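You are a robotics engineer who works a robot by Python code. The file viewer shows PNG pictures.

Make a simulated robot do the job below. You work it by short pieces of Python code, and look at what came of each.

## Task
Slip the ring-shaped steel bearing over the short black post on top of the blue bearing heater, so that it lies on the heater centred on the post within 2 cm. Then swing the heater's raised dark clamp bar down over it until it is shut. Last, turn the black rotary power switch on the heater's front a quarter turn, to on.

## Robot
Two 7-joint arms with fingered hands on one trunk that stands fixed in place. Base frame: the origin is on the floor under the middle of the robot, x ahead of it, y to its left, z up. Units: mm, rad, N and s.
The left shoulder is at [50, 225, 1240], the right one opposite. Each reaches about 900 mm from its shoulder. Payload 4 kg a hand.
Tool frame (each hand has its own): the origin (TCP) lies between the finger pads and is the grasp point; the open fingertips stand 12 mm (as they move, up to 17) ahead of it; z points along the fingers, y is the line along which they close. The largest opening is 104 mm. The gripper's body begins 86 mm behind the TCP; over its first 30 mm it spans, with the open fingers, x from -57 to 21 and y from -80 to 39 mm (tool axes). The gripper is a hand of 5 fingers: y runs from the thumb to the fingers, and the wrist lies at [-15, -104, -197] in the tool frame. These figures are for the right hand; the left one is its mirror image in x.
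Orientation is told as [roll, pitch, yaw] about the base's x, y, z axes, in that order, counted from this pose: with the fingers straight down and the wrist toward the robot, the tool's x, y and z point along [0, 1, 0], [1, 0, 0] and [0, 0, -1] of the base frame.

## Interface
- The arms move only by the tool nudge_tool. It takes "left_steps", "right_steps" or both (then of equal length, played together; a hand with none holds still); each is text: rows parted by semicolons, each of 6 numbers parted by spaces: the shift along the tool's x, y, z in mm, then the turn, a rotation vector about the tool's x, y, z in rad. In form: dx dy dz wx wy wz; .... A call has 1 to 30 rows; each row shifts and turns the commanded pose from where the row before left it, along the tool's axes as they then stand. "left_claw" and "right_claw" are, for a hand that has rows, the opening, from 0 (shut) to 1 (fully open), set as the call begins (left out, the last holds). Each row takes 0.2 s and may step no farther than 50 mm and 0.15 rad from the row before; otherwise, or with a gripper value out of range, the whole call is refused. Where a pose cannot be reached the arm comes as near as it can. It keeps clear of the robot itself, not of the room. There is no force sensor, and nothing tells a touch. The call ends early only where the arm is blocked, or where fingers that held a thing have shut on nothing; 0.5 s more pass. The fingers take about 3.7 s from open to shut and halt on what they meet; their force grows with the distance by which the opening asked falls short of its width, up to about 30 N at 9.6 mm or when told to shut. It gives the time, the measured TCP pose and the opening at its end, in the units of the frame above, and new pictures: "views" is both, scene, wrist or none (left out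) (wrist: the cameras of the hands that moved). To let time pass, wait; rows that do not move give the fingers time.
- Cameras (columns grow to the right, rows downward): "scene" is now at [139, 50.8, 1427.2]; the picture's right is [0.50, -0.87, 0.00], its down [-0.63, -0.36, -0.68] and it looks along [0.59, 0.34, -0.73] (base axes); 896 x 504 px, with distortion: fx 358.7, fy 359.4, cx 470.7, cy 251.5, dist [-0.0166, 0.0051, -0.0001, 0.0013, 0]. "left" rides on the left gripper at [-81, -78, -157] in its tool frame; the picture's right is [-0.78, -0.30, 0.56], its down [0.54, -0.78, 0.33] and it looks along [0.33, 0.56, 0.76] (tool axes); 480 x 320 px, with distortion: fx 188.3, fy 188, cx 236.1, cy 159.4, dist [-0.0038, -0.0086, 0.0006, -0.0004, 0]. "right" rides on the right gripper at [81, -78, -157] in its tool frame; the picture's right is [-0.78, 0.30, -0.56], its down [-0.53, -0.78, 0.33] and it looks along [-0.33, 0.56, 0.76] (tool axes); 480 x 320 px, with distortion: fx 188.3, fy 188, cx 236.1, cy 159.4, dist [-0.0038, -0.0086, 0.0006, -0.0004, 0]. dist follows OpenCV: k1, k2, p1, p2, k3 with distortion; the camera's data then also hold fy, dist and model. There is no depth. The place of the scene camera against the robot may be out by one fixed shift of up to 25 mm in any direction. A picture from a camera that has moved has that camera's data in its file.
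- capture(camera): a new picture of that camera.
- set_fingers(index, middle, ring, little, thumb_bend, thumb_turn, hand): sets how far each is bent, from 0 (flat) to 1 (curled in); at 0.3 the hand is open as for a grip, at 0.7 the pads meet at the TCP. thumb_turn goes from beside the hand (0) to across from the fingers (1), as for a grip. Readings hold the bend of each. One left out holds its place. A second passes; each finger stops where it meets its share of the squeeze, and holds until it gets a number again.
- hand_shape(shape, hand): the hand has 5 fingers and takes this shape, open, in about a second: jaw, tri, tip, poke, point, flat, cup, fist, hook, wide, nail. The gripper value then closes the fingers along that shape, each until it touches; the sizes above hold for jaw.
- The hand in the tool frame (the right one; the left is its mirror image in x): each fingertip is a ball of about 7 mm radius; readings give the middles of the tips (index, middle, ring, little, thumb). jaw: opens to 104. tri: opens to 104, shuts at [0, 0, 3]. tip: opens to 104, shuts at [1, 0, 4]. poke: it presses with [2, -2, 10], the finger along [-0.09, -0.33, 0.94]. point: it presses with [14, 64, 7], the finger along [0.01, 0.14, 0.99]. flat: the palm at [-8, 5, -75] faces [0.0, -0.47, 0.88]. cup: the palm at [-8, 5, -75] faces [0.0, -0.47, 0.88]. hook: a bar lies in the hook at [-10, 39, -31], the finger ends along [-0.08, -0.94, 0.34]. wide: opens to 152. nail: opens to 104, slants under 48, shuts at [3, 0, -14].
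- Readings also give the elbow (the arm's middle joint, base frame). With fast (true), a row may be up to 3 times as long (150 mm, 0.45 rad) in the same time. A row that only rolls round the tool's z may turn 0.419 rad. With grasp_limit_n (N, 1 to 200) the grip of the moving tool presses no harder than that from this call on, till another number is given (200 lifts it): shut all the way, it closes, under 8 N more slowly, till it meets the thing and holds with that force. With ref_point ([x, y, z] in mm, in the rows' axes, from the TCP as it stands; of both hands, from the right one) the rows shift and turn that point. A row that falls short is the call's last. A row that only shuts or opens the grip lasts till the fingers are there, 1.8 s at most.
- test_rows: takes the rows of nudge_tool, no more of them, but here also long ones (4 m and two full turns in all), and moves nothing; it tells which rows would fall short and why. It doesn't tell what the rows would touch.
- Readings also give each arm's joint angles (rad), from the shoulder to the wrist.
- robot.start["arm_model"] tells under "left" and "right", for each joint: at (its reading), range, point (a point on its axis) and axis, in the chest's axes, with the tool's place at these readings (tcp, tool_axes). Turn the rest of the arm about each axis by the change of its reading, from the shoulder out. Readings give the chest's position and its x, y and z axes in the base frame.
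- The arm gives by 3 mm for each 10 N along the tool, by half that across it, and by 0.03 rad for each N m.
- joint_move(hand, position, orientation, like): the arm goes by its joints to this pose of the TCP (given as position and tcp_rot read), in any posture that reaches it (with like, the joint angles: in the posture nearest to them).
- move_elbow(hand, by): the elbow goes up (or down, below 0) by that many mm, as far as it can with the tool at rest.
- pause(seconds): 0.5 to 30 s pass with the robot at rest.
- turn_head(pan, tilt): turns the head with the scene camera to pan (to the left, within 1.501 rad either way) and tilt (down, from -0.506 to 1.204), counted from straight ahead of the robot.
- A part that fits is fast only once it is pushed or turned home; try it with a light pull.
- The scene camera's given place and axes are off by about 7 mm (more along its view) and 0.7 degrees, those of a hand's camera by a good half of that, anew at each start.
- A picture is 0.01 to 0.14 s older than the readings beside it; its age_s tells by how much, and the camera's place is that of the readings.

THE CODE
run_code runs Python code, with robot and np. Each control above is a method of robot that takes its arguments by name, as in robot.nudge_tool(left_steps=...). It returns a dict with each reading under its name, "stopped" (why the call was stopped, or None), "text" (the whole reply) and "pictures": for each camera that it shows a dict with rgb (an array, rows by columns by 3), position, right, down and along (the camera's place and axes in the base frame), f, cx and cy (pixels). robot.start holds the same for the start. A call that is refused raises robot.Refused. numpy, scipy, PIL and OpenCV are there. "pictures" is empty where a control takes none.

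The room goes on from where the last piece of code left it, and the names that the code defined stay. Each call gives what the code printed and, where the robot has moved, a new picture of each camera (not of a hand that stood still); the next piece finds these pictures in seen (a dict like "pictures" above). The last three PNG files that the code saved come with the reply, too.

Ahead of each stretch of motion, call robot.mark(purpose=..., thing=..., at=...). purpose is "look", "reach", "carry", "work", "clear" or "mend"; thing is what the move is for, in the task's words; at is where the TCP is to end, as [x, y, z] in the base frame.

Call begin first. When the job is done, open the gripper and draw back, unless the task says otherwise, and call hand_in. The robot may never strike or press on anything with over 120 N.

Request:
begin()

```text
The code runs in /workdir/runs/start0.
t: 0.0
left_position: [475.9, 426.0, 1258.9]
left_tcp_rot: [0.0, 0.0, 0.417]
left_gripper_width: 103.6
left_shape: jaw
left_bend: [0.3, 0.3, 0.3, 0.3, 0.3, 0.97]
left_fingertips: [[-5.2, 58.3, 2.6], [10.8, 59.6, 4.2], [27.7, 59.9, 0.4], [43.0, 57.6, -18.9], [-0.6, -58.6, 1.8]]
left_joint angles: [-0.147, 1.962, 0.545, 1.908, 1.553, -1.386, 0.937]
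left_elbow: [88.2, 545.9, 1380.0]
right_position: [461.1, 1.2, 1241.6]
right_tcp_rot: [0.001, 0.001, 0.416]
right_gripper_width: 103.7
right_shape: jaw
right_bend: [0.3, 0.3, 0.3, 0.3, 0.3, 0.97]
right_fingertips: [[6.2, 58.2, 2.4], [-10.8, 58.9, 4.2], [-28.1, 59.7, 0.9], [-42.4, 56.8, -18.5], [0.4, -59.3, 1.8]]
right_joint angles: [1.85, 0.478, -1.26, 1.951, 1.396, -1.576, 1.068]
right_elbow: [355.4, -367.9, 1333.8]
chest position: [0.5, -0.8, 1241.3]
chest axes: [[1.0, 0.0, 0.0], [0.0, 1.0, 0.0], [0.0, 0.0, 1.0]]
head pan, tilt: [0.518, 0.819]
at 0 s; pictures: scene, right, left
```

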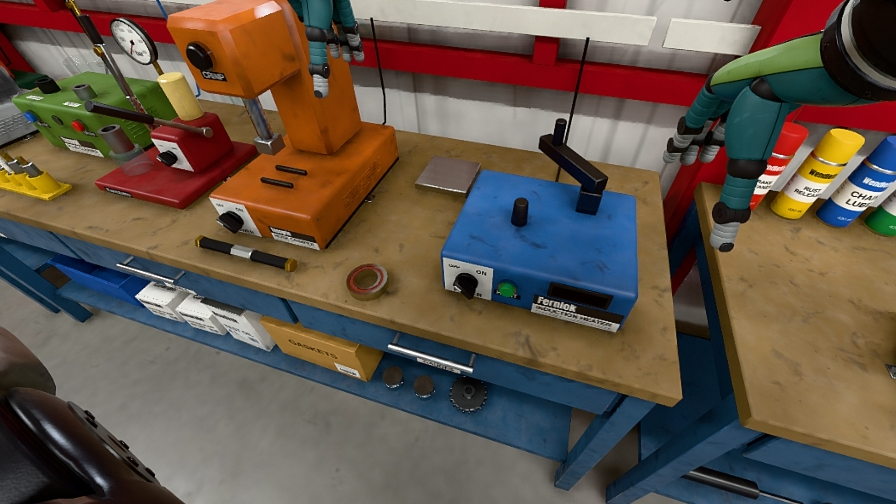

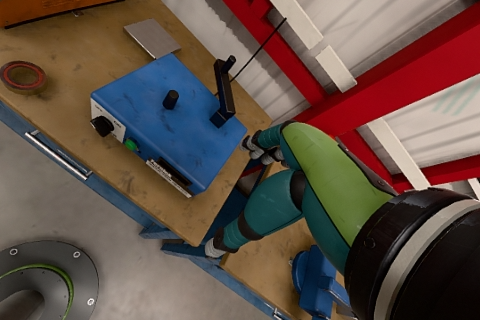

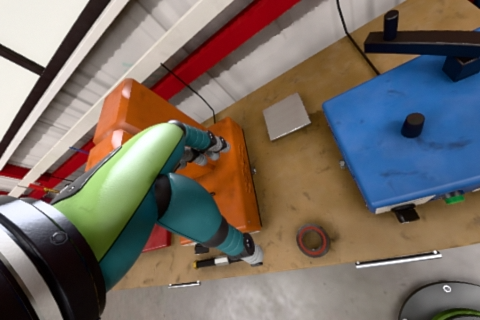

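```python
import numpy as np, cv2
from PIL import Image
S=robot.start
print(S.keys())
P=S['pictures']
for k,v in P.items():
    print(k,{a:(b if a!='rgb' else b.shape) for a,b in v.items()})
print(S['arm_model'])
def crop(pic,x0,y0,x1,y1,s,name,grid=True):
    im=pic['rgb'][y0:y1,x0:x1]
    im=cv2.resize(im,None,fx=s,fy=s,interpolation=cv2.INTER_CUBIC).copy()
    if grid:
        st=10 if s>=6 else 20
        for x in range((x0//st+1)*st,x1,st):
            X=int((x-x0+0.5)*s); cv2.line(im,(X,0),(X,8),(255,255,0),1); cv2.putText(im,str(x),(X-12,20),0,0.35,(255,255,0),1)
        for y in range((y0//st+1)*st,y1,st):
            Y=int((y-y0+0.5)*s); cv2.line(im,(0,Y),(8,Y),(255,255,0),1); cv2.putText(im,str(y),(10,Y+4),0,0.35,(255,255,0),1)
    Image.fromarray(im).save(name)
crop(P['scene'],420,100,660,350,4,'a.png')
crop(P['scene'],330,245,410,315,12,'b.png')
crop(P['left'],280,0,480,280,4,'c.png')
```

```text
dict_keys(['stopped', 'text', 't', 'left_position', 'left_tcp_rot', 'left_gripper_width', 'left_shape', 'left_bend', 'left_fingertips', 'left_joint angles', 'left_elbow', 'right_position', 'right_tcp_rot', 'right_gripper_width', 'right_shape', 'right_bend', 'right_fingertips', 'right_joint angles', 'right_elbow', 'chest position', 'chest axes', 'head pan, tilt', 'pictures', 'arm_model'])
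scene {'position': array([ 139. ,   50.8, 1427.2]), 'right': array([ 0.4961, -0.8683,  0.    ]), 'down': array([-0.6337, -0.3621, -0.6836]), 'along': array([ 0.5936,  0.3391, -0.7298]), 'f': 358.7, 'cx': 470.7, 'cy': 251.5, 'fy': 359.4, 'dist': array([-0.0166,  0.0051, -0.0001,  0.0013,  0.    ]), 'model': 'radial', 'age_s': 0.026, 'rgb': (504, 896, 3)}
right {'position': array([ 359.1,   42.2, 1398.1]), 'right': array([ 0.5835, -0.5915,  0.5565]), 'down': array([-0.4953, -0.8022, -0.3333]), 'along': array([ 0.6436, -0.0812, -0.7611]), 'f': 188.3, 'cx': 236.1, 'cy': 159.4, 'fy': 188.0, 'dist': array([-0.0038, -0.0086,  0.0006, -0.0004,  0.    ]), 'model': 'radial', 'age_s': 0.04, 'rgb': (320, 480, 3)}
left {'position': array([ 436.7,  320.6, 1415.1]), 'right': array([ 0.0436, -0.8299, -0.5562]), 'down': array([-0.9268,  0.1743, -0.3327]), 'along': array([ 0.373 ,  0.53  , -0.7615]), 'f': 188.3, 'cx': 236.1, 'cy': 159.4, 'fy': 188.0, 'dist': array([-0.0038, -0.0086,  0.0006, -0.0004,  0.    ]), 'model': 'radial', 'age_s': 0.051, 'rgb': (320, 480, 3)}
{'left': {'at': [-0.14731, 1.9614, 0.54402, 1.90782, 1.55387, -1.38632, 0.93742], 'range': [[-1.15192, 2.96706], [-0.40143, 2.56563], [-2.56563, 2.56563], [0.03491, 2.51327], [-2.86234, 2.86234], [-2.00713, 2.00713], [-3.00197, 3.00197]], 'point': [[50.0, 155.0, 0.0], [50.0, 225.0, 0.0], [55.9, 322.1, 39.5], [87.9, 544.7, 138.8], [184.4, 508.9, 169.7], [374.4, 398.6, 215.4], [404.6, 412.0, 171.5]], 'axis': [[0.0, -1.0, 0.0], [0.9892, 0.0, -0.1467], [-0.0559, -0.9247, -0.3766], [0.396, 0.3257, -0.8586], [-0.8465, 0.4918, -0.2038], [-0.3491, -0.8019, -0.485], [-0.5505, -0.2434, 0.7986]], 'slides': [False, False, False, False, False, False, False], 'tcp': [476.0, 427.1, 18.2], 'tool_axes': [[-0.4048, 0.9144, -0.0003], [0.9144, 0.4048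, 0.0], [0.0002, -0.0003, -1.0]]}, 'right': {'at': [1.84987, 0.47839, -1.2603, 1.9518, 1.39679, -1.57551, 1.06884], 'range': [[-1.15192, 2.96706], [-0.40143, 2.56563], [-2.56563, 2.56563], [0.03491, 2.51327], [-2.86234, 2.86234], [-2.00713, 2.00713], [-3.00197, 3.00197]], 'point': [[50.0, -155.0, 0.0], [50.0, -225.0, 0.0], [139.6, -273.3, 25.7], [355.4, -369.2, 93.9], [373.3, -270.5, 132.5], [372.4, -56.0, 198.5], [402.6, -42.7, 154.5]], 'axis': [[0.0, -1.0, 0.0], [0.2755, 0.0, -0.9613], [0.8534, -0.4603, 0.2446], [-0.3975, -0.2712, 0.8766], [-0.0043, 0.9559, 0.2938], [0.8349, -0.1583, 0.5272], [0.5504, 0.2431, -0.7987]], 'slides': [False, False, False, False, False, False, False], 'tcp': [461.8, -0.1, 1.2], 'tool_axes': [[-0.4032, 0.9151, 0.0006], [0.9151, 0.4032, -0.0001], [-0.0004, 0.0005, -1.0]]}}
at 0 s; pictures: a.png, b.png, c.png
```

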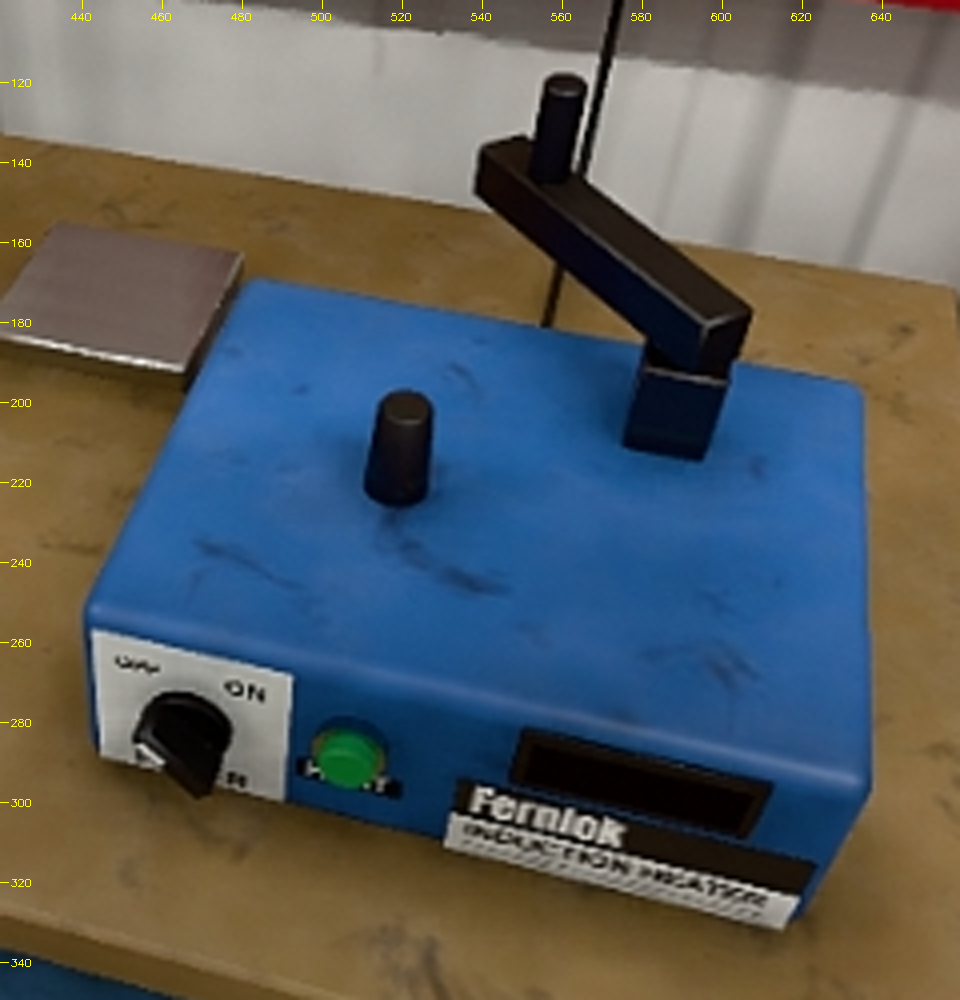

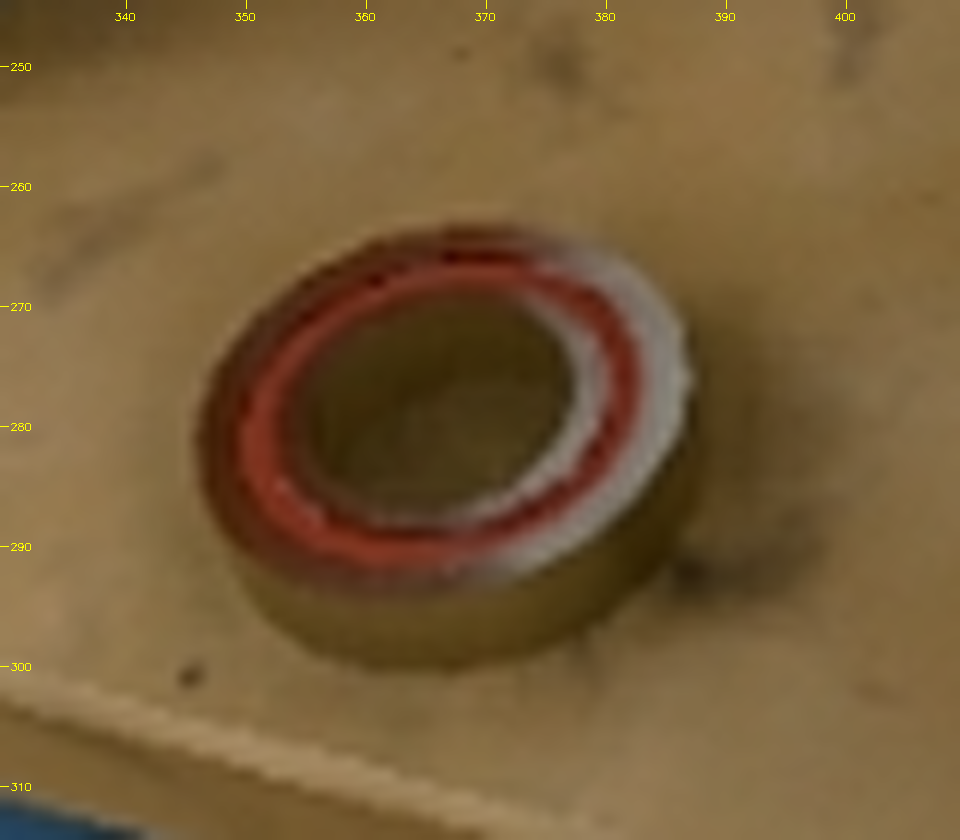

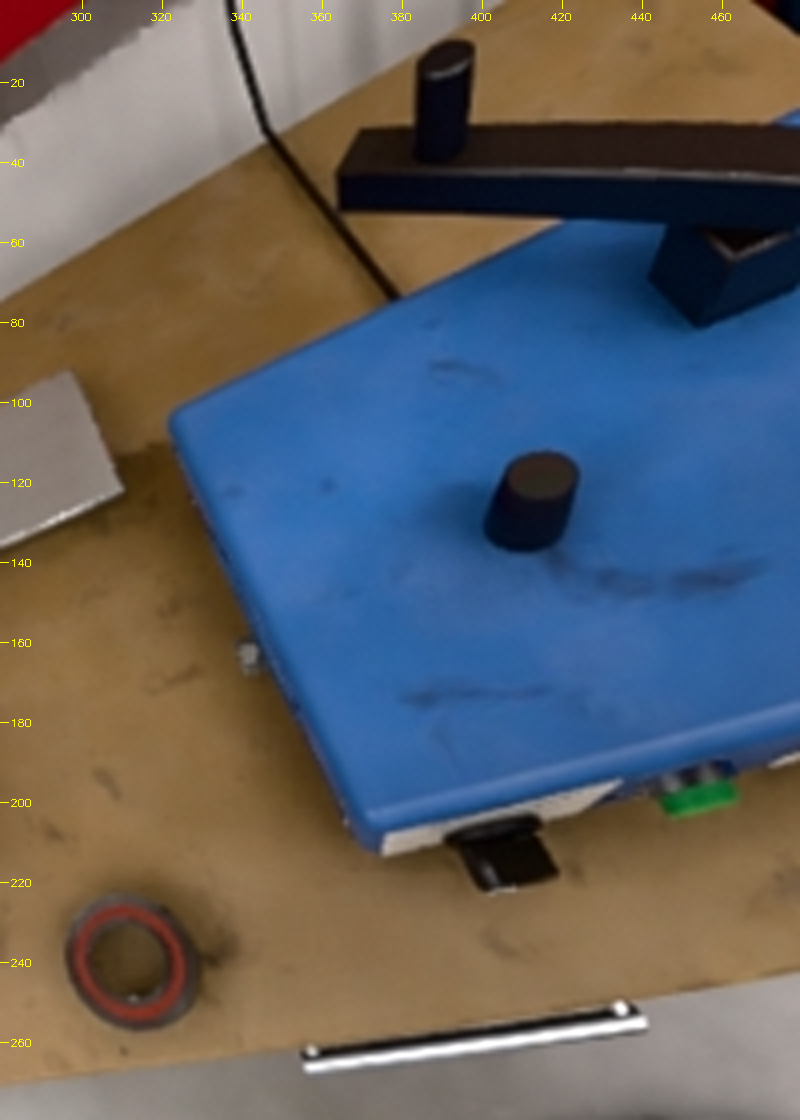

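```python
crop(P['right'],80,40,260,210,6,'a.png')
crop(P['right'],0,45,60,110,12,'b.png')
crop(P['scene'],520,105,630,230,8,'c.png')
```

```text
at 0 s; pictures: a.png, b.png, c.png
```

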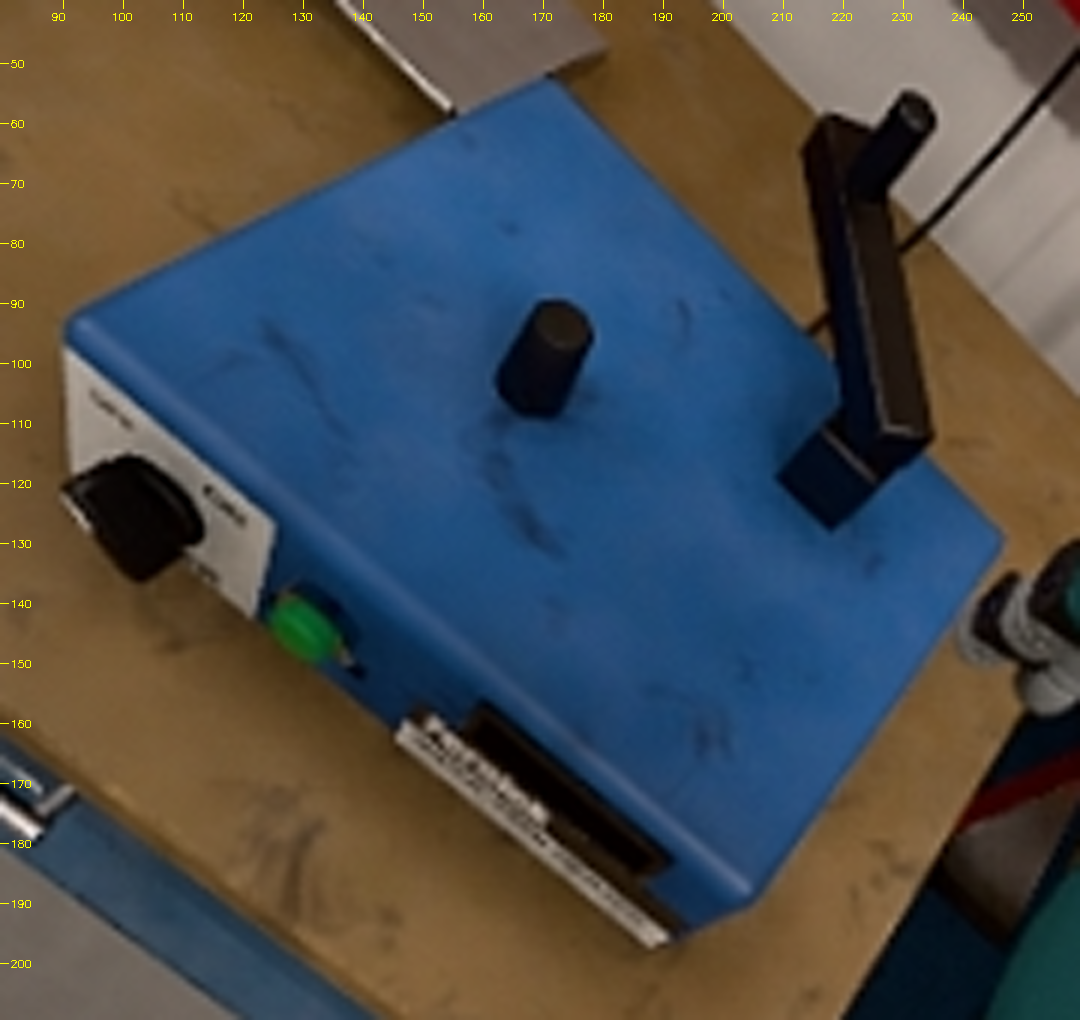

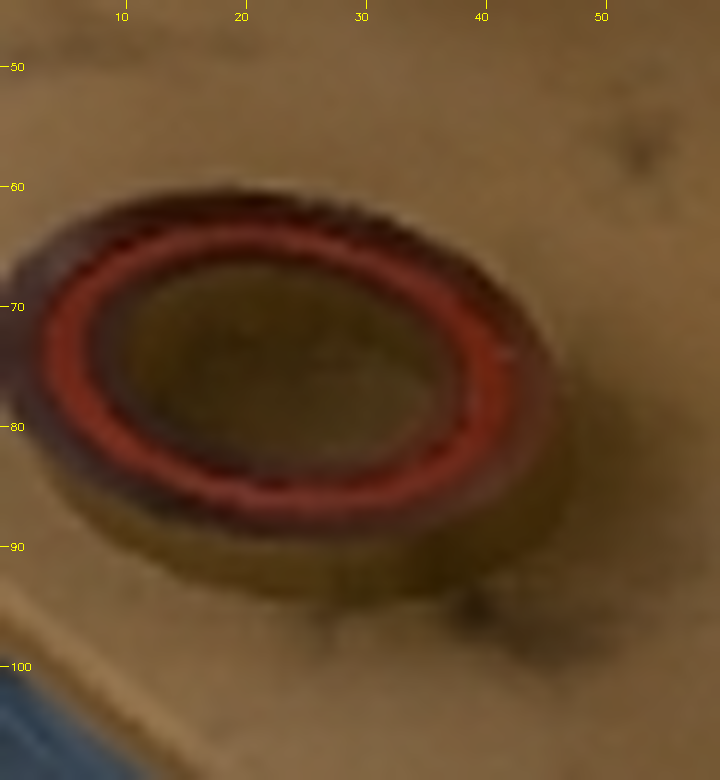

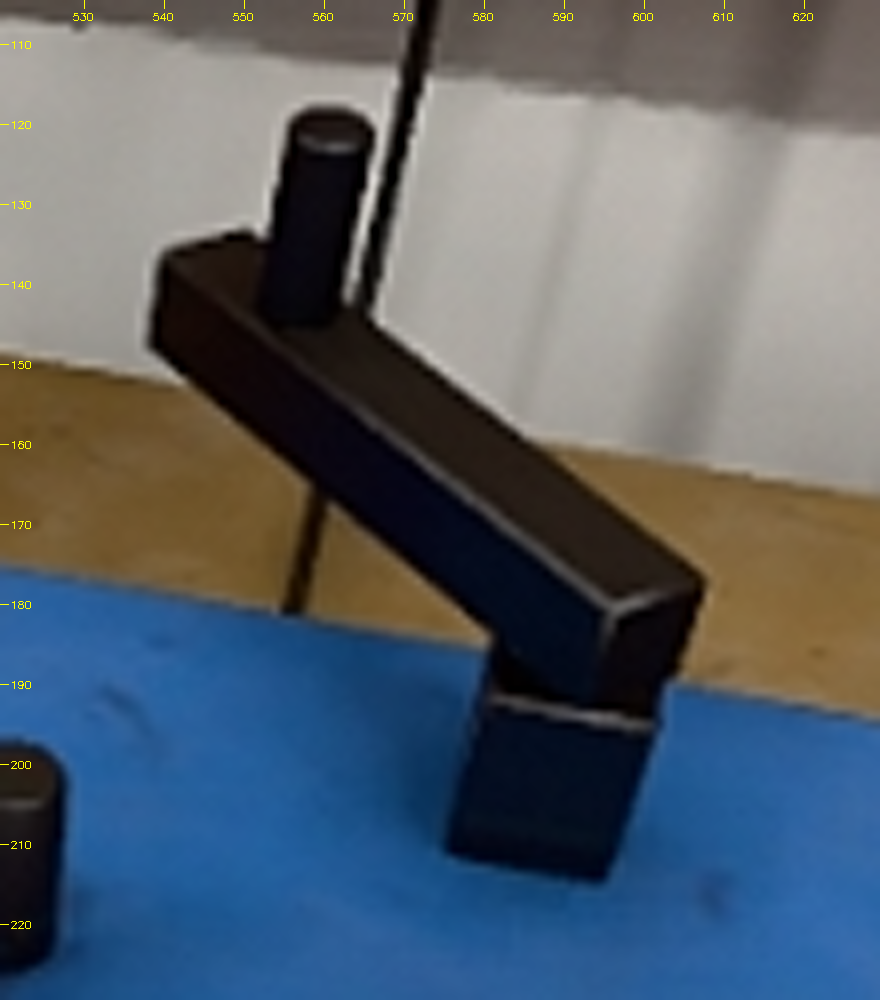

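```python
def KD(p):
    return np.array([[p['f'],0,p['cx']],[0,p.get('fy',p['f']),p['cy']],[0,0,1.]]), np.array(p.get('dist',np.zeros(5)),float)
def Rc(p): return np.array([p['right'],p['down'],p['along']],float)
def ray(p,uv):
    K,D=KD(p)
    n=cv2.undistortPoints(np.array([[uv]],float),K,D)[0,0]
    d=Rc(p).T@np.array([n[0],n[1],1]); return np.array(p['position'],float),d/np.linalg.norm(d)
def proj(p,X):
    K,D=KD(p); X=np.atleast_2d(np.array(X,float))
    c=(X-p['position'])@Rc(p).T
    return cv2.projectPoints(c,np.zeros(3),np.zeros(3),K,D)[0][:,0]
def tri(obs):
    A=np.zeros((3,3));b=np.zeros(3)
    for p,uv in obs:
        o,d=ray(p,uv);M=np.eye(3)-np.outer(d,d);A+=M;b+=M@o
    X=np.linalg.solve(A,b)
    return X,[np.round(proj(p,X)[0]-uv,1) for p,uv in obs]
def onz(p,uv,z):
    o,d=ray(p,uv);return o+d*(z-o[2])/d[2]
np.set_printoptions(precision=3,suppress=True,linewidth=150)
def c(x0,y0,s,X,Y): return (x0+X/s-0.5,y0+Y/s-0.5)
sa=lambda X,Y:c(420,100,4,X,Y); sc=lambda X,Y:c(520,105,8,X,Y); ra=lambda X,Y:c(80,40,6,X,Y); la=lambda X,Y:c(280,0,4,X,Y)
F={
'post_top':dict(scene=sa(405,408),right=ra(562,326),left=la(543,475)),
'handle_top':dict(scene=sc(331,129),right=ra(916,111),left=la(446,59)),
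'bar_tip_topfront':dict(scene=sc(163,256),right=ra(826,117),left=la(338,173)),
'bar_tip_botfront':dict(scene=sc(150,345),right=ra(802,155),left=la(340,210)),
'bar_tip_topback':dict(scene=sc(247,231),left=la(358,130)),
'bar_root_topfront':dict(scene=sc(612,610),right=ra(884,431)),
'bar_root_topback':dict(scene=sc(705,580),right=ra(934,433)),
'col_bot_fl':dict(scene=sc(446,853),right=ra(778,478),left=la(703,326)),
'col_bot_fr':dict(scene=sc(606,882),right=ra(832,530)),
'col_top_fl':dict(scene=sc(486,698),right=ra(820,432),left=la(730,257)),
'col_top_fr':dict(scene=sc(657,724),right=ra(878,485)),
'ring_top':dict(scene=c(330,245,12,442,412),right=c(0,45,12,272,366),left=la(128,962)),
'plate_tl':dict(scene=sa(92,630),right=ra(65,347),left=la(383,838)),
'plate_tr':dict(scene=sa(293,675),right=ra(276,522),left=la(622,780)),
'plate_br':dict(scene=sa(285,801),right=ra(252,617)),
'green':dict(scene=sa(349,765),right=ra(301,632),left=la(700,803)),
'label_br':dict(scene=sa(783,929),right=ra(652,949)),
'label_bl':dict(scene=sa(444,846),right=ra(395,737)),
'pad_fr':dict(scene=sa(185,366),left=la(122,489)),
'pad_br':dict(scene=sa(243,254),right=ra(607,50),left=la(72,371)),
}
X={}
for k,v in F.items():
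    X[k],e=tri([(P[cam],np.array(uv)) for cam,uv in v.items()]);print(k,X[k].round(1),e)
```

```text
post_top [ 638.5  223.6 1014.7] [array([ 3.4, -3.2]), array([-2. ,  1.5]), array([-2.7,  1.3])]
handle_top [ 805.3  224.2 1098.9] [array([ 2.7, -3.8]), array([-1.3,  1.2]), array([-1.7,  2.8])]
bar_tip_topfront [ 821.   265.4 1045.7] [array([ 2.9, -3.2]), array([-1.2,  1. ]), array([-1.6,  2.4])]
bar_tip_botfront [ 822.2  265.4 1018.9] [array([ 2.9, -3.2]), array([-1.2,  1. ]), array([-1.7,  2.3])]
bar_tip_topback [ 843.6  251.4 1043.8] [array([ 2.4, -2.3]), array([-1.3,  3.5])]
bar_root_topfront [ 776.2  127.7 1002.4] [array([-0.2, -0.2]), array([0.1, 0.2])]
bar_root_topback [812.7 114.  995.3] [array([-1.1, -0.8]), array([0.3, 0.8])]
col_bot_fl [720.2 137.8 970.1] [array([ 3.2, -3.9]), array([-1.8,  1.7]), array([-2.8,  1.6])]
col_bot_fr [790.3 111.  910.5] [array([-0.7, -0.5]), array([0.2, 0.5])]
col_top_fl [ 721.   138.3 1015.2] [array([ 3.3, -3.4]), array([-1.5,  1.1]), array([-2.7,  2.2])]
col_top_fr [782.1 110.4 970.2] [array([-0.7, -0.4]), array([0.2, 0.5])]
ring_top [434.2 457.4 862.4] [array([ 2.4, -1.7]), array([-2.9,  1.6]), array([-1.5, -0.5])]
plate_tl [497.6 308.5 949.3] [array([ 2.9, -2.1]), array([-3.4,  1.6]), array([-2., -1.])]
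plate_tr [517.9 216.8 952.6] [array([ 3. , -2.9]), array([-3.1,  2.1]), array([-2.8, -0.8])]
plate_br [541.2 233.7 811.8] [array([-0.6, -0.5]), array([0.3, 0.5])]
green [511.5 184.6 917. ] [array([ 2.5, -3.1]), array([-2.8,  2.4]), array([-2.8, -0.9])]
label_br [601.9 -15.2 800.5] [array([0.2, 0.1]), array([-0.1, -0.1])]
label_bl [563.3 151.6 801.4] [array([-0.4, -0.3]), array([0.2, 0.3])]
pad_fr [779.7 425.8 864. ] [array([ 1.9, -0.8]), array([-0.9,  1.5])]
pad_br [910.4 454.6 868.5] [array([ 1.9, -2.2]), array([-0.8,  1.1]), array([-1. ,  1.1])]
at 0 s; pictures: none, as the robot has not moved
```

```python
from scipy.spatial.transform import Rotation as Rot
R0=np.array([[0,1,0],[1,0,0],[0,0,-1.]]).T
def Rt(rpy): return Rot.from_euler('xyz',rpy).as_matrix()@R0
def rpy_of(R): return Rot.from_matrix(R@R0.T).as_euler('xyz')
def pose(r,h): return np.array(r[h+'_position'],float),Rt(r[h+'_tcp_rot'])
def tips(r,h):
    p,R=pose(r,h);return p+np.array(r[h+'_fingertips'])@R.T
print(pose(S,'left')[1].T)
def cropm(pic,x0,y0,x1,y1,s,name,pts=(),lines=(),gain=1.0,rad=None):
    im=pic['rgb'][y0:y1,x0:x1]
    if gain!=1: im=(255*(im/255.)**(1/gain)).astype(np.uint8)
    im=cv2.resize(im,None,fx=s,fy=s,interpolation=cv2.INTER_CUBIC).copy()
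    f=lambda uv:(int(round((uv[0]-x0+0.5)*s)),int(round((uv[1]-y0+0.5)*s)))
    for i,Xp in enumerate(pts):
        uv=proj(pic,Xp)[0]
        cv2.circle(im,f(uv),2,(255,0,255),-1)
        if rad:
            z=(np.array(Xp)-pic['position'])@pic['along']; cv2.circle(im,f(uv),int(rad*pic['f']/z*s),(255,0,255),1)
    for L in lines:
        uv=proj(pic,L)
        for a,b in zip(uv[:-1],uv[1:]): cv2.line(im,f(a),f(b),(0,255,0),1)
    st=10 if s>=6 else 20
    for x in range((x0//st+1)*st,x1,st):
        Xx=int((x-x0+0.5)*s); cv2.line(im,(Xx,0),(Xx,8),(255,255,0),1); cv2.putText(im,str(x),(Xx-12,20),0,0.35,(255,255,0),1)
    for y in range((y0//st+1)*st,y1,st):
        Y=int((y-y0+0.5)*s); cv2.line(im,(0,Y),(8,Y),(255,255,0),1); cv2.putText(im,str(y),(10,Y+4),0,0.35,(255,255,0),1)
    Image.fromarray(im).save(name)
cropm(P['scene'],290,0,390,110,8,'a.png',tips(S,'left'),rad=7)
cropm(P['scene'],650,100,780,270,6,'b.png',tips(S,'right'),rad=7)
cropm(P['left'],170,120,290,280,6,'c.png',tips(S,'left'),rad=7)
```

```text
[[-0.405  0.914  0.   ]
 [ 0.914  0.405  0.   ]
 [ 0.     0.    -1.   ]]
at 0 s; pictures: a.png, b.png, c.png
```

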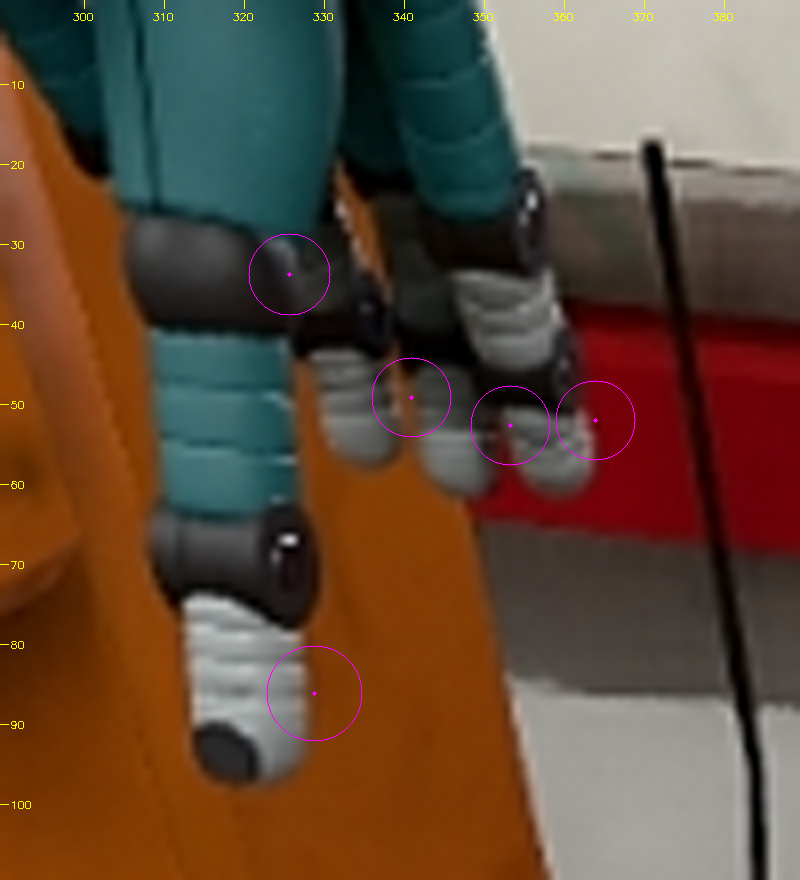

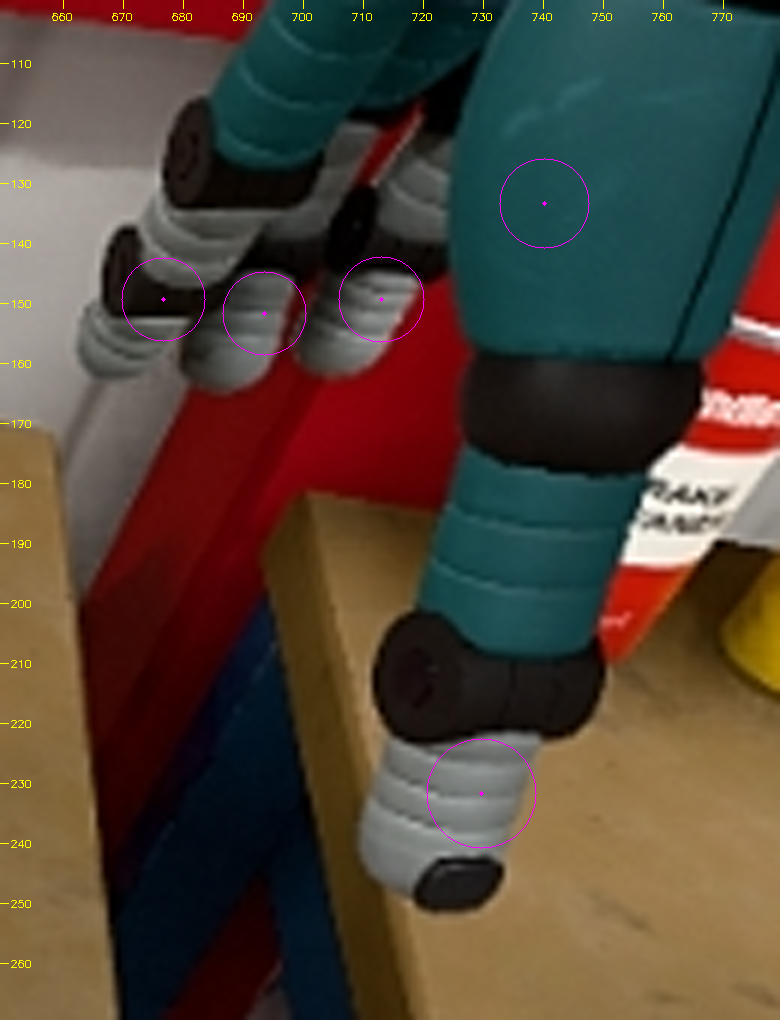

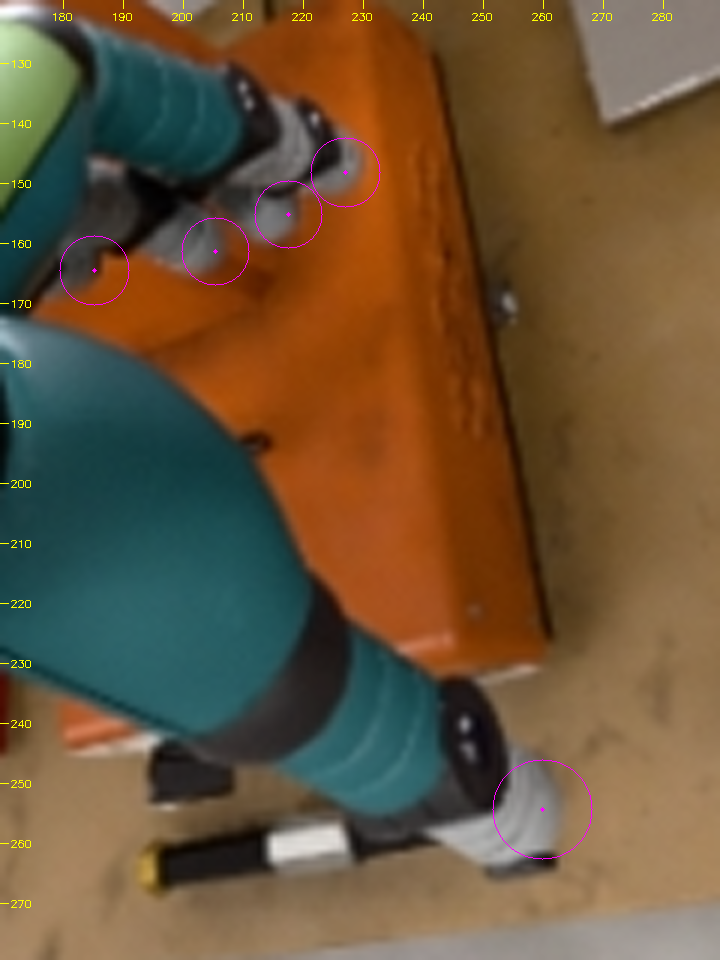

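```python
cropm(P['right'],190,120,300,275,6,'a.png',tips(S,'right'),rad=7)
cropm(P['scene'],435,250,525,310,12,'b.png',gain=2.0)
cropm(P['right'],82,92,142,155,14,'c.png',gain=2.0)
```

```text
at 0 s; pictures: a.png, b.png, c.png
```

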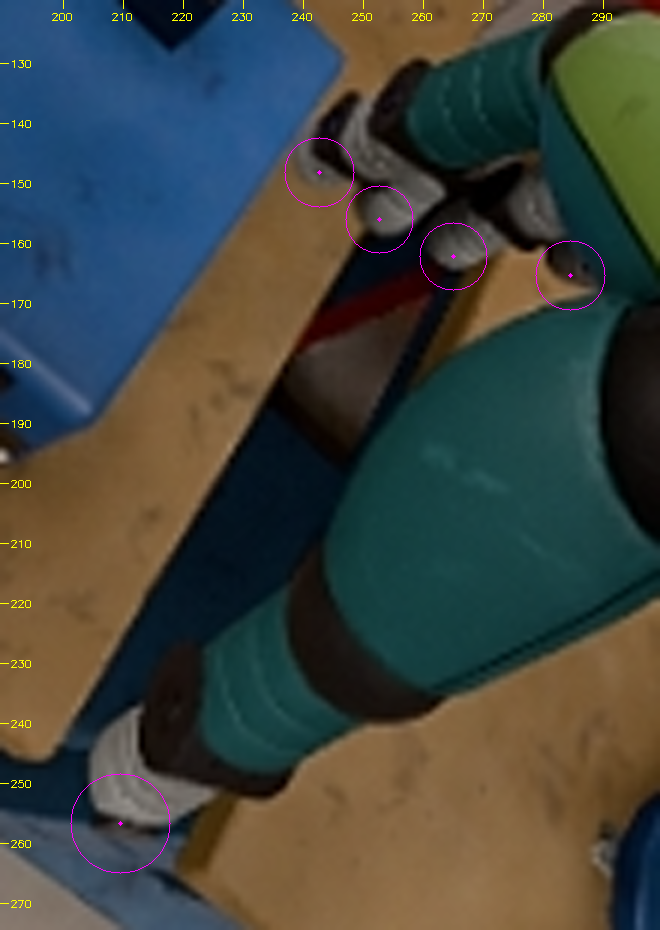

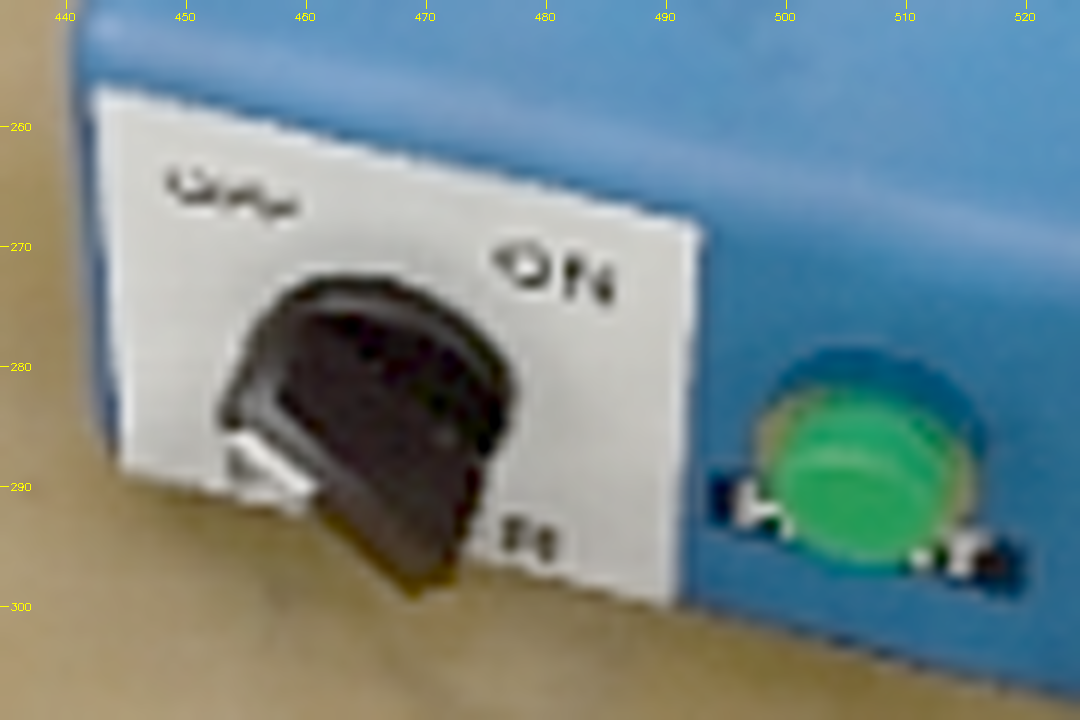

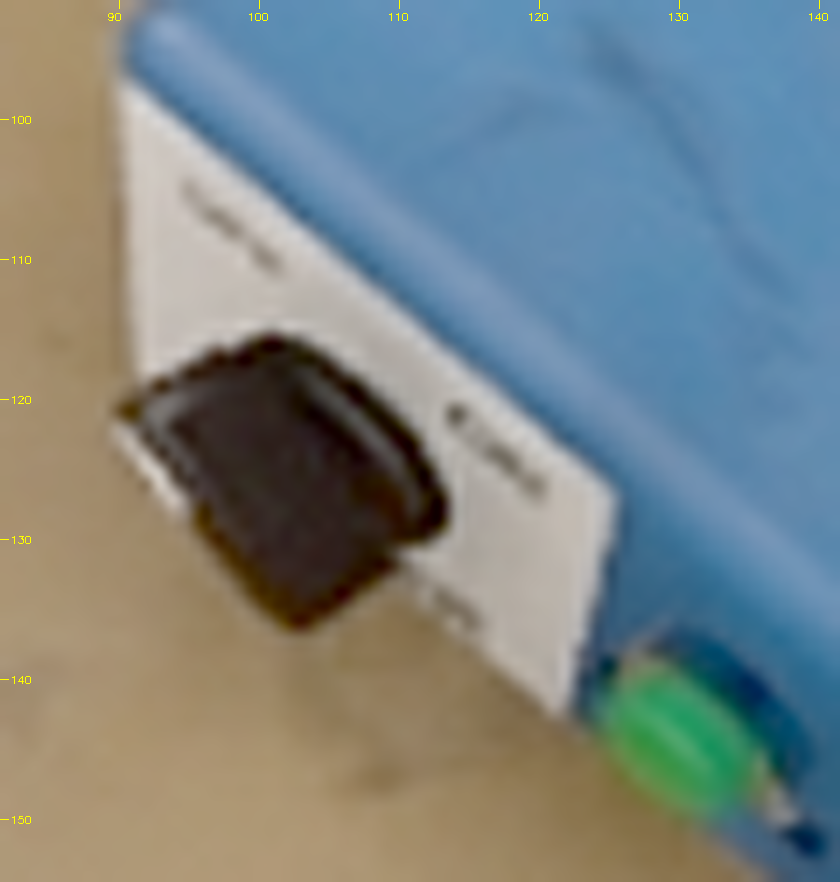

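```python
from scipy.optimize import least_squares
def corr(p,x):
    # x: shift (camera axes, mm) and turn (camera axes, rad)
    q=dict(p);R=Rc(p).T
    u,s,vt=np.linalg.svd(R);R=u@vt
    q['position']=np.array(p['position'])+R@x[:3]
    R2=R@Rot.from_rotvec(x[3:]).as_matrix()
    q['right'],q['down'],q['along']=R2.T
    return q
tl,tr=tips(S,'left'),tips(S,'right')
known=[('scene',P['scene'],tl[0],c(290,0,8,556,460),.8),('scene',P['scene'],tl[1],c(290,0,8,460,462),.8),('scene',P['scene'],tl[2],c(290,0,8,362,432),.8),('scene',P['scene'],tl[4],c(290,0,8,252,730),1.5),
('scene',P['scene'],tr[0],c(650,100,6,114,341),.8),('scene',P['scene'],tr[1],c(650,100,6,222,355),.8),('scene',P['scene'],tr[2],c(650,100,6,336,339),.8),('scene',P['scene'],tr[4],c(650,100,6,425,848),2),
('left',P['left'],tl[0],c(170,120,6,332,163),1.2),('left',P['left'],tl[1],c(170,120,6,270,209),1),('left',P['left'],tl[2],c(170,120,6,192,243),1),('left',P['left'],tl[4],c(170,120,6,512,815),2.5),
('right',P['right'],tr[0],c(190,120,6,329,155),1.2),('right',P['right'],tr[1],c(190,120,6,391,205),1),('right',P['right'],tr[2],c(190,120,6,463,241),1),('right',P['right'],tr[4],c(190,120,6,138,780),2.5)]
sb=lambda X,Y:c(435,250,12,X,Y); rb=lambda X,Y:c(82,92,14,X,Y)
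F['plate_tl'].update(scene=sb(94,86),right=rb(120,75))
F['plate_tr'].update(scene=sb(702,222),right=rb(622,487))
F['plate_br'].update(scene=sb(678,607),right=rb(567,718))
F['fin_tip']=dict(scene=sb(228,432),right=rb(114,422),left=la(486,892))
F['fin_mark_in']=dict(scene=sb(312,492),right=rb(185,512),left=la(518,889))
OBS={k:[(cam,P[cam],np.array(uv)) for cam,uv in v.items()] for k,v in F.items()}
same_z=[('bar_tip_topfront','bar_tip_topback'),('bar_root_topfront','bar_root_topback'),('col_bot_fl','col_bot_fr'),('col_top_fl','col_top_fr'),('plate_tl','plate_tr'),('label_br','label_bl'),('pad_fr','pad_br')]
same_xy=[('col_bot_fl','col_top_fl'),('col_bot_fr','col_top_fr'),('plate_tr','plate_br')]
cams=['scene','left','right']
def BA(verbose=True):
    names=list(OBS)
    x0=np.r_[np.zeros(18),np.concatenate([tri([(p,uv) for _,p,uv in OBS[k]])[0] for k in names])]
    def res(x):
        C={cm:x[6*i:6*i+6] for i,cm in enumerate(cams)}
        Xs={k:x[18+3*i:21+3*i] for i,k in enumerate(names)}
        r=[C['scene']/[12,12,14,.008,.008,.008],C['left']/[2.5,2.5,3.5,.005,.005,.005],C['right']/[2.5,2.5,3.5,.005,.005,.005]]
        cache={}
        def g(cm,p):
            if id(p) not in cache: cache[id(p)]=corr(p,C[cm])
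            return cache[id(p)]
        for cm,p,Xk,uv,s in known: r.append((proj(g(cm,p),Xk)[0]-uv)/s)
        for k in names:
            for cm,p,uv in OBS[k]: r.append((proj(g(cm,p),Xs[k])[0]-uv)/0.4)
        for a,b in same_z: r.append([(Xs[a][2]-Xs[b][2])/0.3])
        for a,b in same_xy: r.append((Xs[a][:2]-Xs[b][:2])/0.3)
        return np.concatenate(r)
    s=least_squares(res,x0,x_scale=np.r_[np.tile([1,1,1,.002,.002,.002],3),np.ones(len(x0)-18)],loss='soft_l1',f_scale=2)
    x=s.x;cov=np.linalg.inv(s.jac.T@s.jac);sd=np.sqrt(np.diag(cov))
    C={cm:x[6*i:6*i+6] for i,cm in enumerate(cams)}
    Xs={k:x[18+3*i:21+3*i] for i,k in enumerate(names)}
    if verbose:
        print(s.cost,C)
        for i,k in enumerate(names): print(k,Xs[k].round(1),sd[18+3*i:21+3*i].round(1),[tuple((proj(corr(p,C[cm]),Xs[k])[0]-uv).round(1).tolist()) for cm,p,uv in OBS[k]])
        print([(cm,tuple((proj(corr(p,C[cm]),Xk)[0]-uv).round(1).tolist())) for cm,p,Xk,uv,s in known])
    return C,Xs
C,X=BA()
```

```text
28.449260171344058 {'scene': array([ 9.46 , -5.784,  1.832,  0.003, -0.002, -0.002]), 'left': array([ 3.946, -0.222,  4.264, -0.005, -0.002, -0.007]), 'right': array([-2.115,  2.761, -4.972, -0.004,  0.   ,  0.   ])}
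post_top [ 638.2  222.1 1017.9] [2.4 1.1 2.8] [(0.2, 0.0), (0.1, -0.2), (-0.0, 0.2)]
handle_top [ 807.9  223.9 1098.4] [3.7 1.3 2.7] [(-0.2, -0.0), (0.0, 0.2), (0.0, -0.1)]
bar_tip_topfront [ 821.8  264.6 1046.5] [4.1 1.5 3.3] [(0.2, 0.1), (0.0, -0.2), (-0.1, 0.1)]
bar_tip_botfront [ 822.3  264.5 1020.4] [4.3 1.6 3.6] [(0.3, 0.0), (0.0, -0.2), (-0.0, 0.2)]
bar_tip_topback [ 845.8  251.  1046.5] [4.3 1.5 3.3] [(-0.0, -0.1), (0.1, 0.0)]
bar_root_topfront [ 723.4  116.5 1047.9] [5.5 1.2 4.3] [(0.0, 0.2), (0.1, -0.2)]
bar_root_topback [ 746.8  102.4 1047.9] [5.8 1.3 4.3] [(-0.3, -0.4), (0.1, 0.8)]
col_bot_fl [722.4 137.3 970. ] [3.1 1.  3.4] [(0.3, -0.3), (-0.3, 0.1), (-0.7, 0.3)]
col_bot_fr [731.5 100.8 969.9] [3.4 1.  3.5] [(-0.2, -0.4), (0.1, 0.3)]
col_top_fl [ 722.4  137.5 1016.4] [3.1 1.  3.1] [(0.4, 0.1), (0.1, -0.5), (0.4, 0.2)]
col_top_fr [ 731.6  100.8 1016.4] [3.4 1.  3.1] [(-0.3, 0.2), (0.4, 0.3)]
ring_top [433.3 448.2 875.5] [1.8 2.4 3.8] [(0.2, 0.0), (0.1, -0.1), (-0.2, 0.3)]
plate_tl [496.9 304.6 958.1] [1.8 1.4 2.8] [(-0.1, 0.3), (-0.2, -0.1), (0.1, -0.4)]
plate_tr [518.8 214.5 958. ] [1.9 1.  2.8] [(-0.2, 0.0), (-0.2, 0.2), (0.3, -0.9)]
plate_br [518.8 214.4 863.9] [1.9 1.1 3.8] [(-0.3, -0.1), (-0.1, 0.1)]
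green [512.1 182.8 921.8] [2.  1.  3.4] [(-0.7, -0.0), (0.1, 0.3), (0.2, -0.4)]
label_br [571.2 -12.1 860.3] [3.1 1.3 4.8] [(0.0, 0.1), (-0.0, -0.2)]
label_bl [536.5 138.9 860.3] [2.8 1.2 4.8] [(-0.1, -0.2), (0.0, 0.3)]
pad_fr [774.6 420.6 876.6] [5.1 3.1 5.8] [(-0.1, 0.1), (-0.0, -0.1)]
pad_br [903.1 449.7 876.6] [6.4 3.5 5.9] [(-0.0, 0.2), (-0.1, -0.3), (0.2, -0.2)]
fin_tip [473.5 267.9 925.4] [1.8 1.3 3.2] [(-0.0, -0.1), (0.1, 0.1), (-0.1, 0.2)]
fin_mark_in [475.7 254.5 916.8] [1.8 1.3 3.3] [(0.2, 0.0), (-0.0, -0.1), (-0.1, 0.1)]
[('scene', (-0.8, -0.2)), ('scene', (0.5, 0.1)), ('scene', (0.4, 0.4)), ('scene', (0.5, 0.9)), ('scene', (0.9, -0.1)), ('scene', (-0.2, -0.1)), ('scene', (0.4, 0.2)), ('scene', (-0.1, -0.1)), ('left', (-0.9, 0.5)), ('left', (-0.2, -0.1)), ('left', (0.4, 0.4)), ('left', (0.4, 0.8)), ('right', (-0.1, -0.1)), ('right', (-0.7, -0.6)), ('right', (-0.6, -0.5)), ('right', (0.3, 0.0))]
at 0 s; pictures: none, as the robot has not moved
```

```python
Q={k:corr(P[k],C[k]) for k in P}
def circ(cn,r,n=48,ax=(0,0,1)):
    ax=np.array(ax,float);a=np.cross(ax,[0,1,0.01]);a/=np.linalg.norm(a);b=np.cross(ax,a)
    t=np.linspace(0,2*np.pi,n+1);return np.array(cn)+r*(np.outer(np.cos(t),a)+np.outer(np.sin(t),b))
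rt=X['ring_top'];Z=np.array([0,0,1.])
cropm(Q['scene'],330,245,410,315,12,'a.png',lines=[circ(rt,40),circ(rt,22),circ(rt-20*Z,40)],gain=1.4)
pt=X['post_top'];ht=X['handle_top']
cropm(Q['scene'],500,105,630,235,8,'b.png',lines=[circ(pt,13),circ(pt-48*Z,13),circ(ht,10),circ(ht-51*Z,10)],gain=1.8)
# bench edge and things near by
for nm,uv in dict(e1=(330,300.5),e2=(680,401),e3=(100,241),tool_r=(293,268),tool_l=(198,243),crimp_fr=(325,251),crimp_br=(398,158)).items(): print(nm,onz(Q['scene'],uv,857).round())
cropm(Q['left'],285,210,345,270,14,'c.png',lines=[circ(rt,40),circ(rt,22),circ(rt-20*Z,40)],gain=1.4)
```

```text
e1 [366. 487. 857.]
e2 [ 500. -134.  857.]
e3 [ 220. 1069.  857.]
tool_r [387. 617. 857.]
tool_l [330. 865. 857.]
crimp_fr [457. 594. 857.]
crimp_br [834. 685. 857.]
at 0 s; pictures: a.png, b.png, c.png
```

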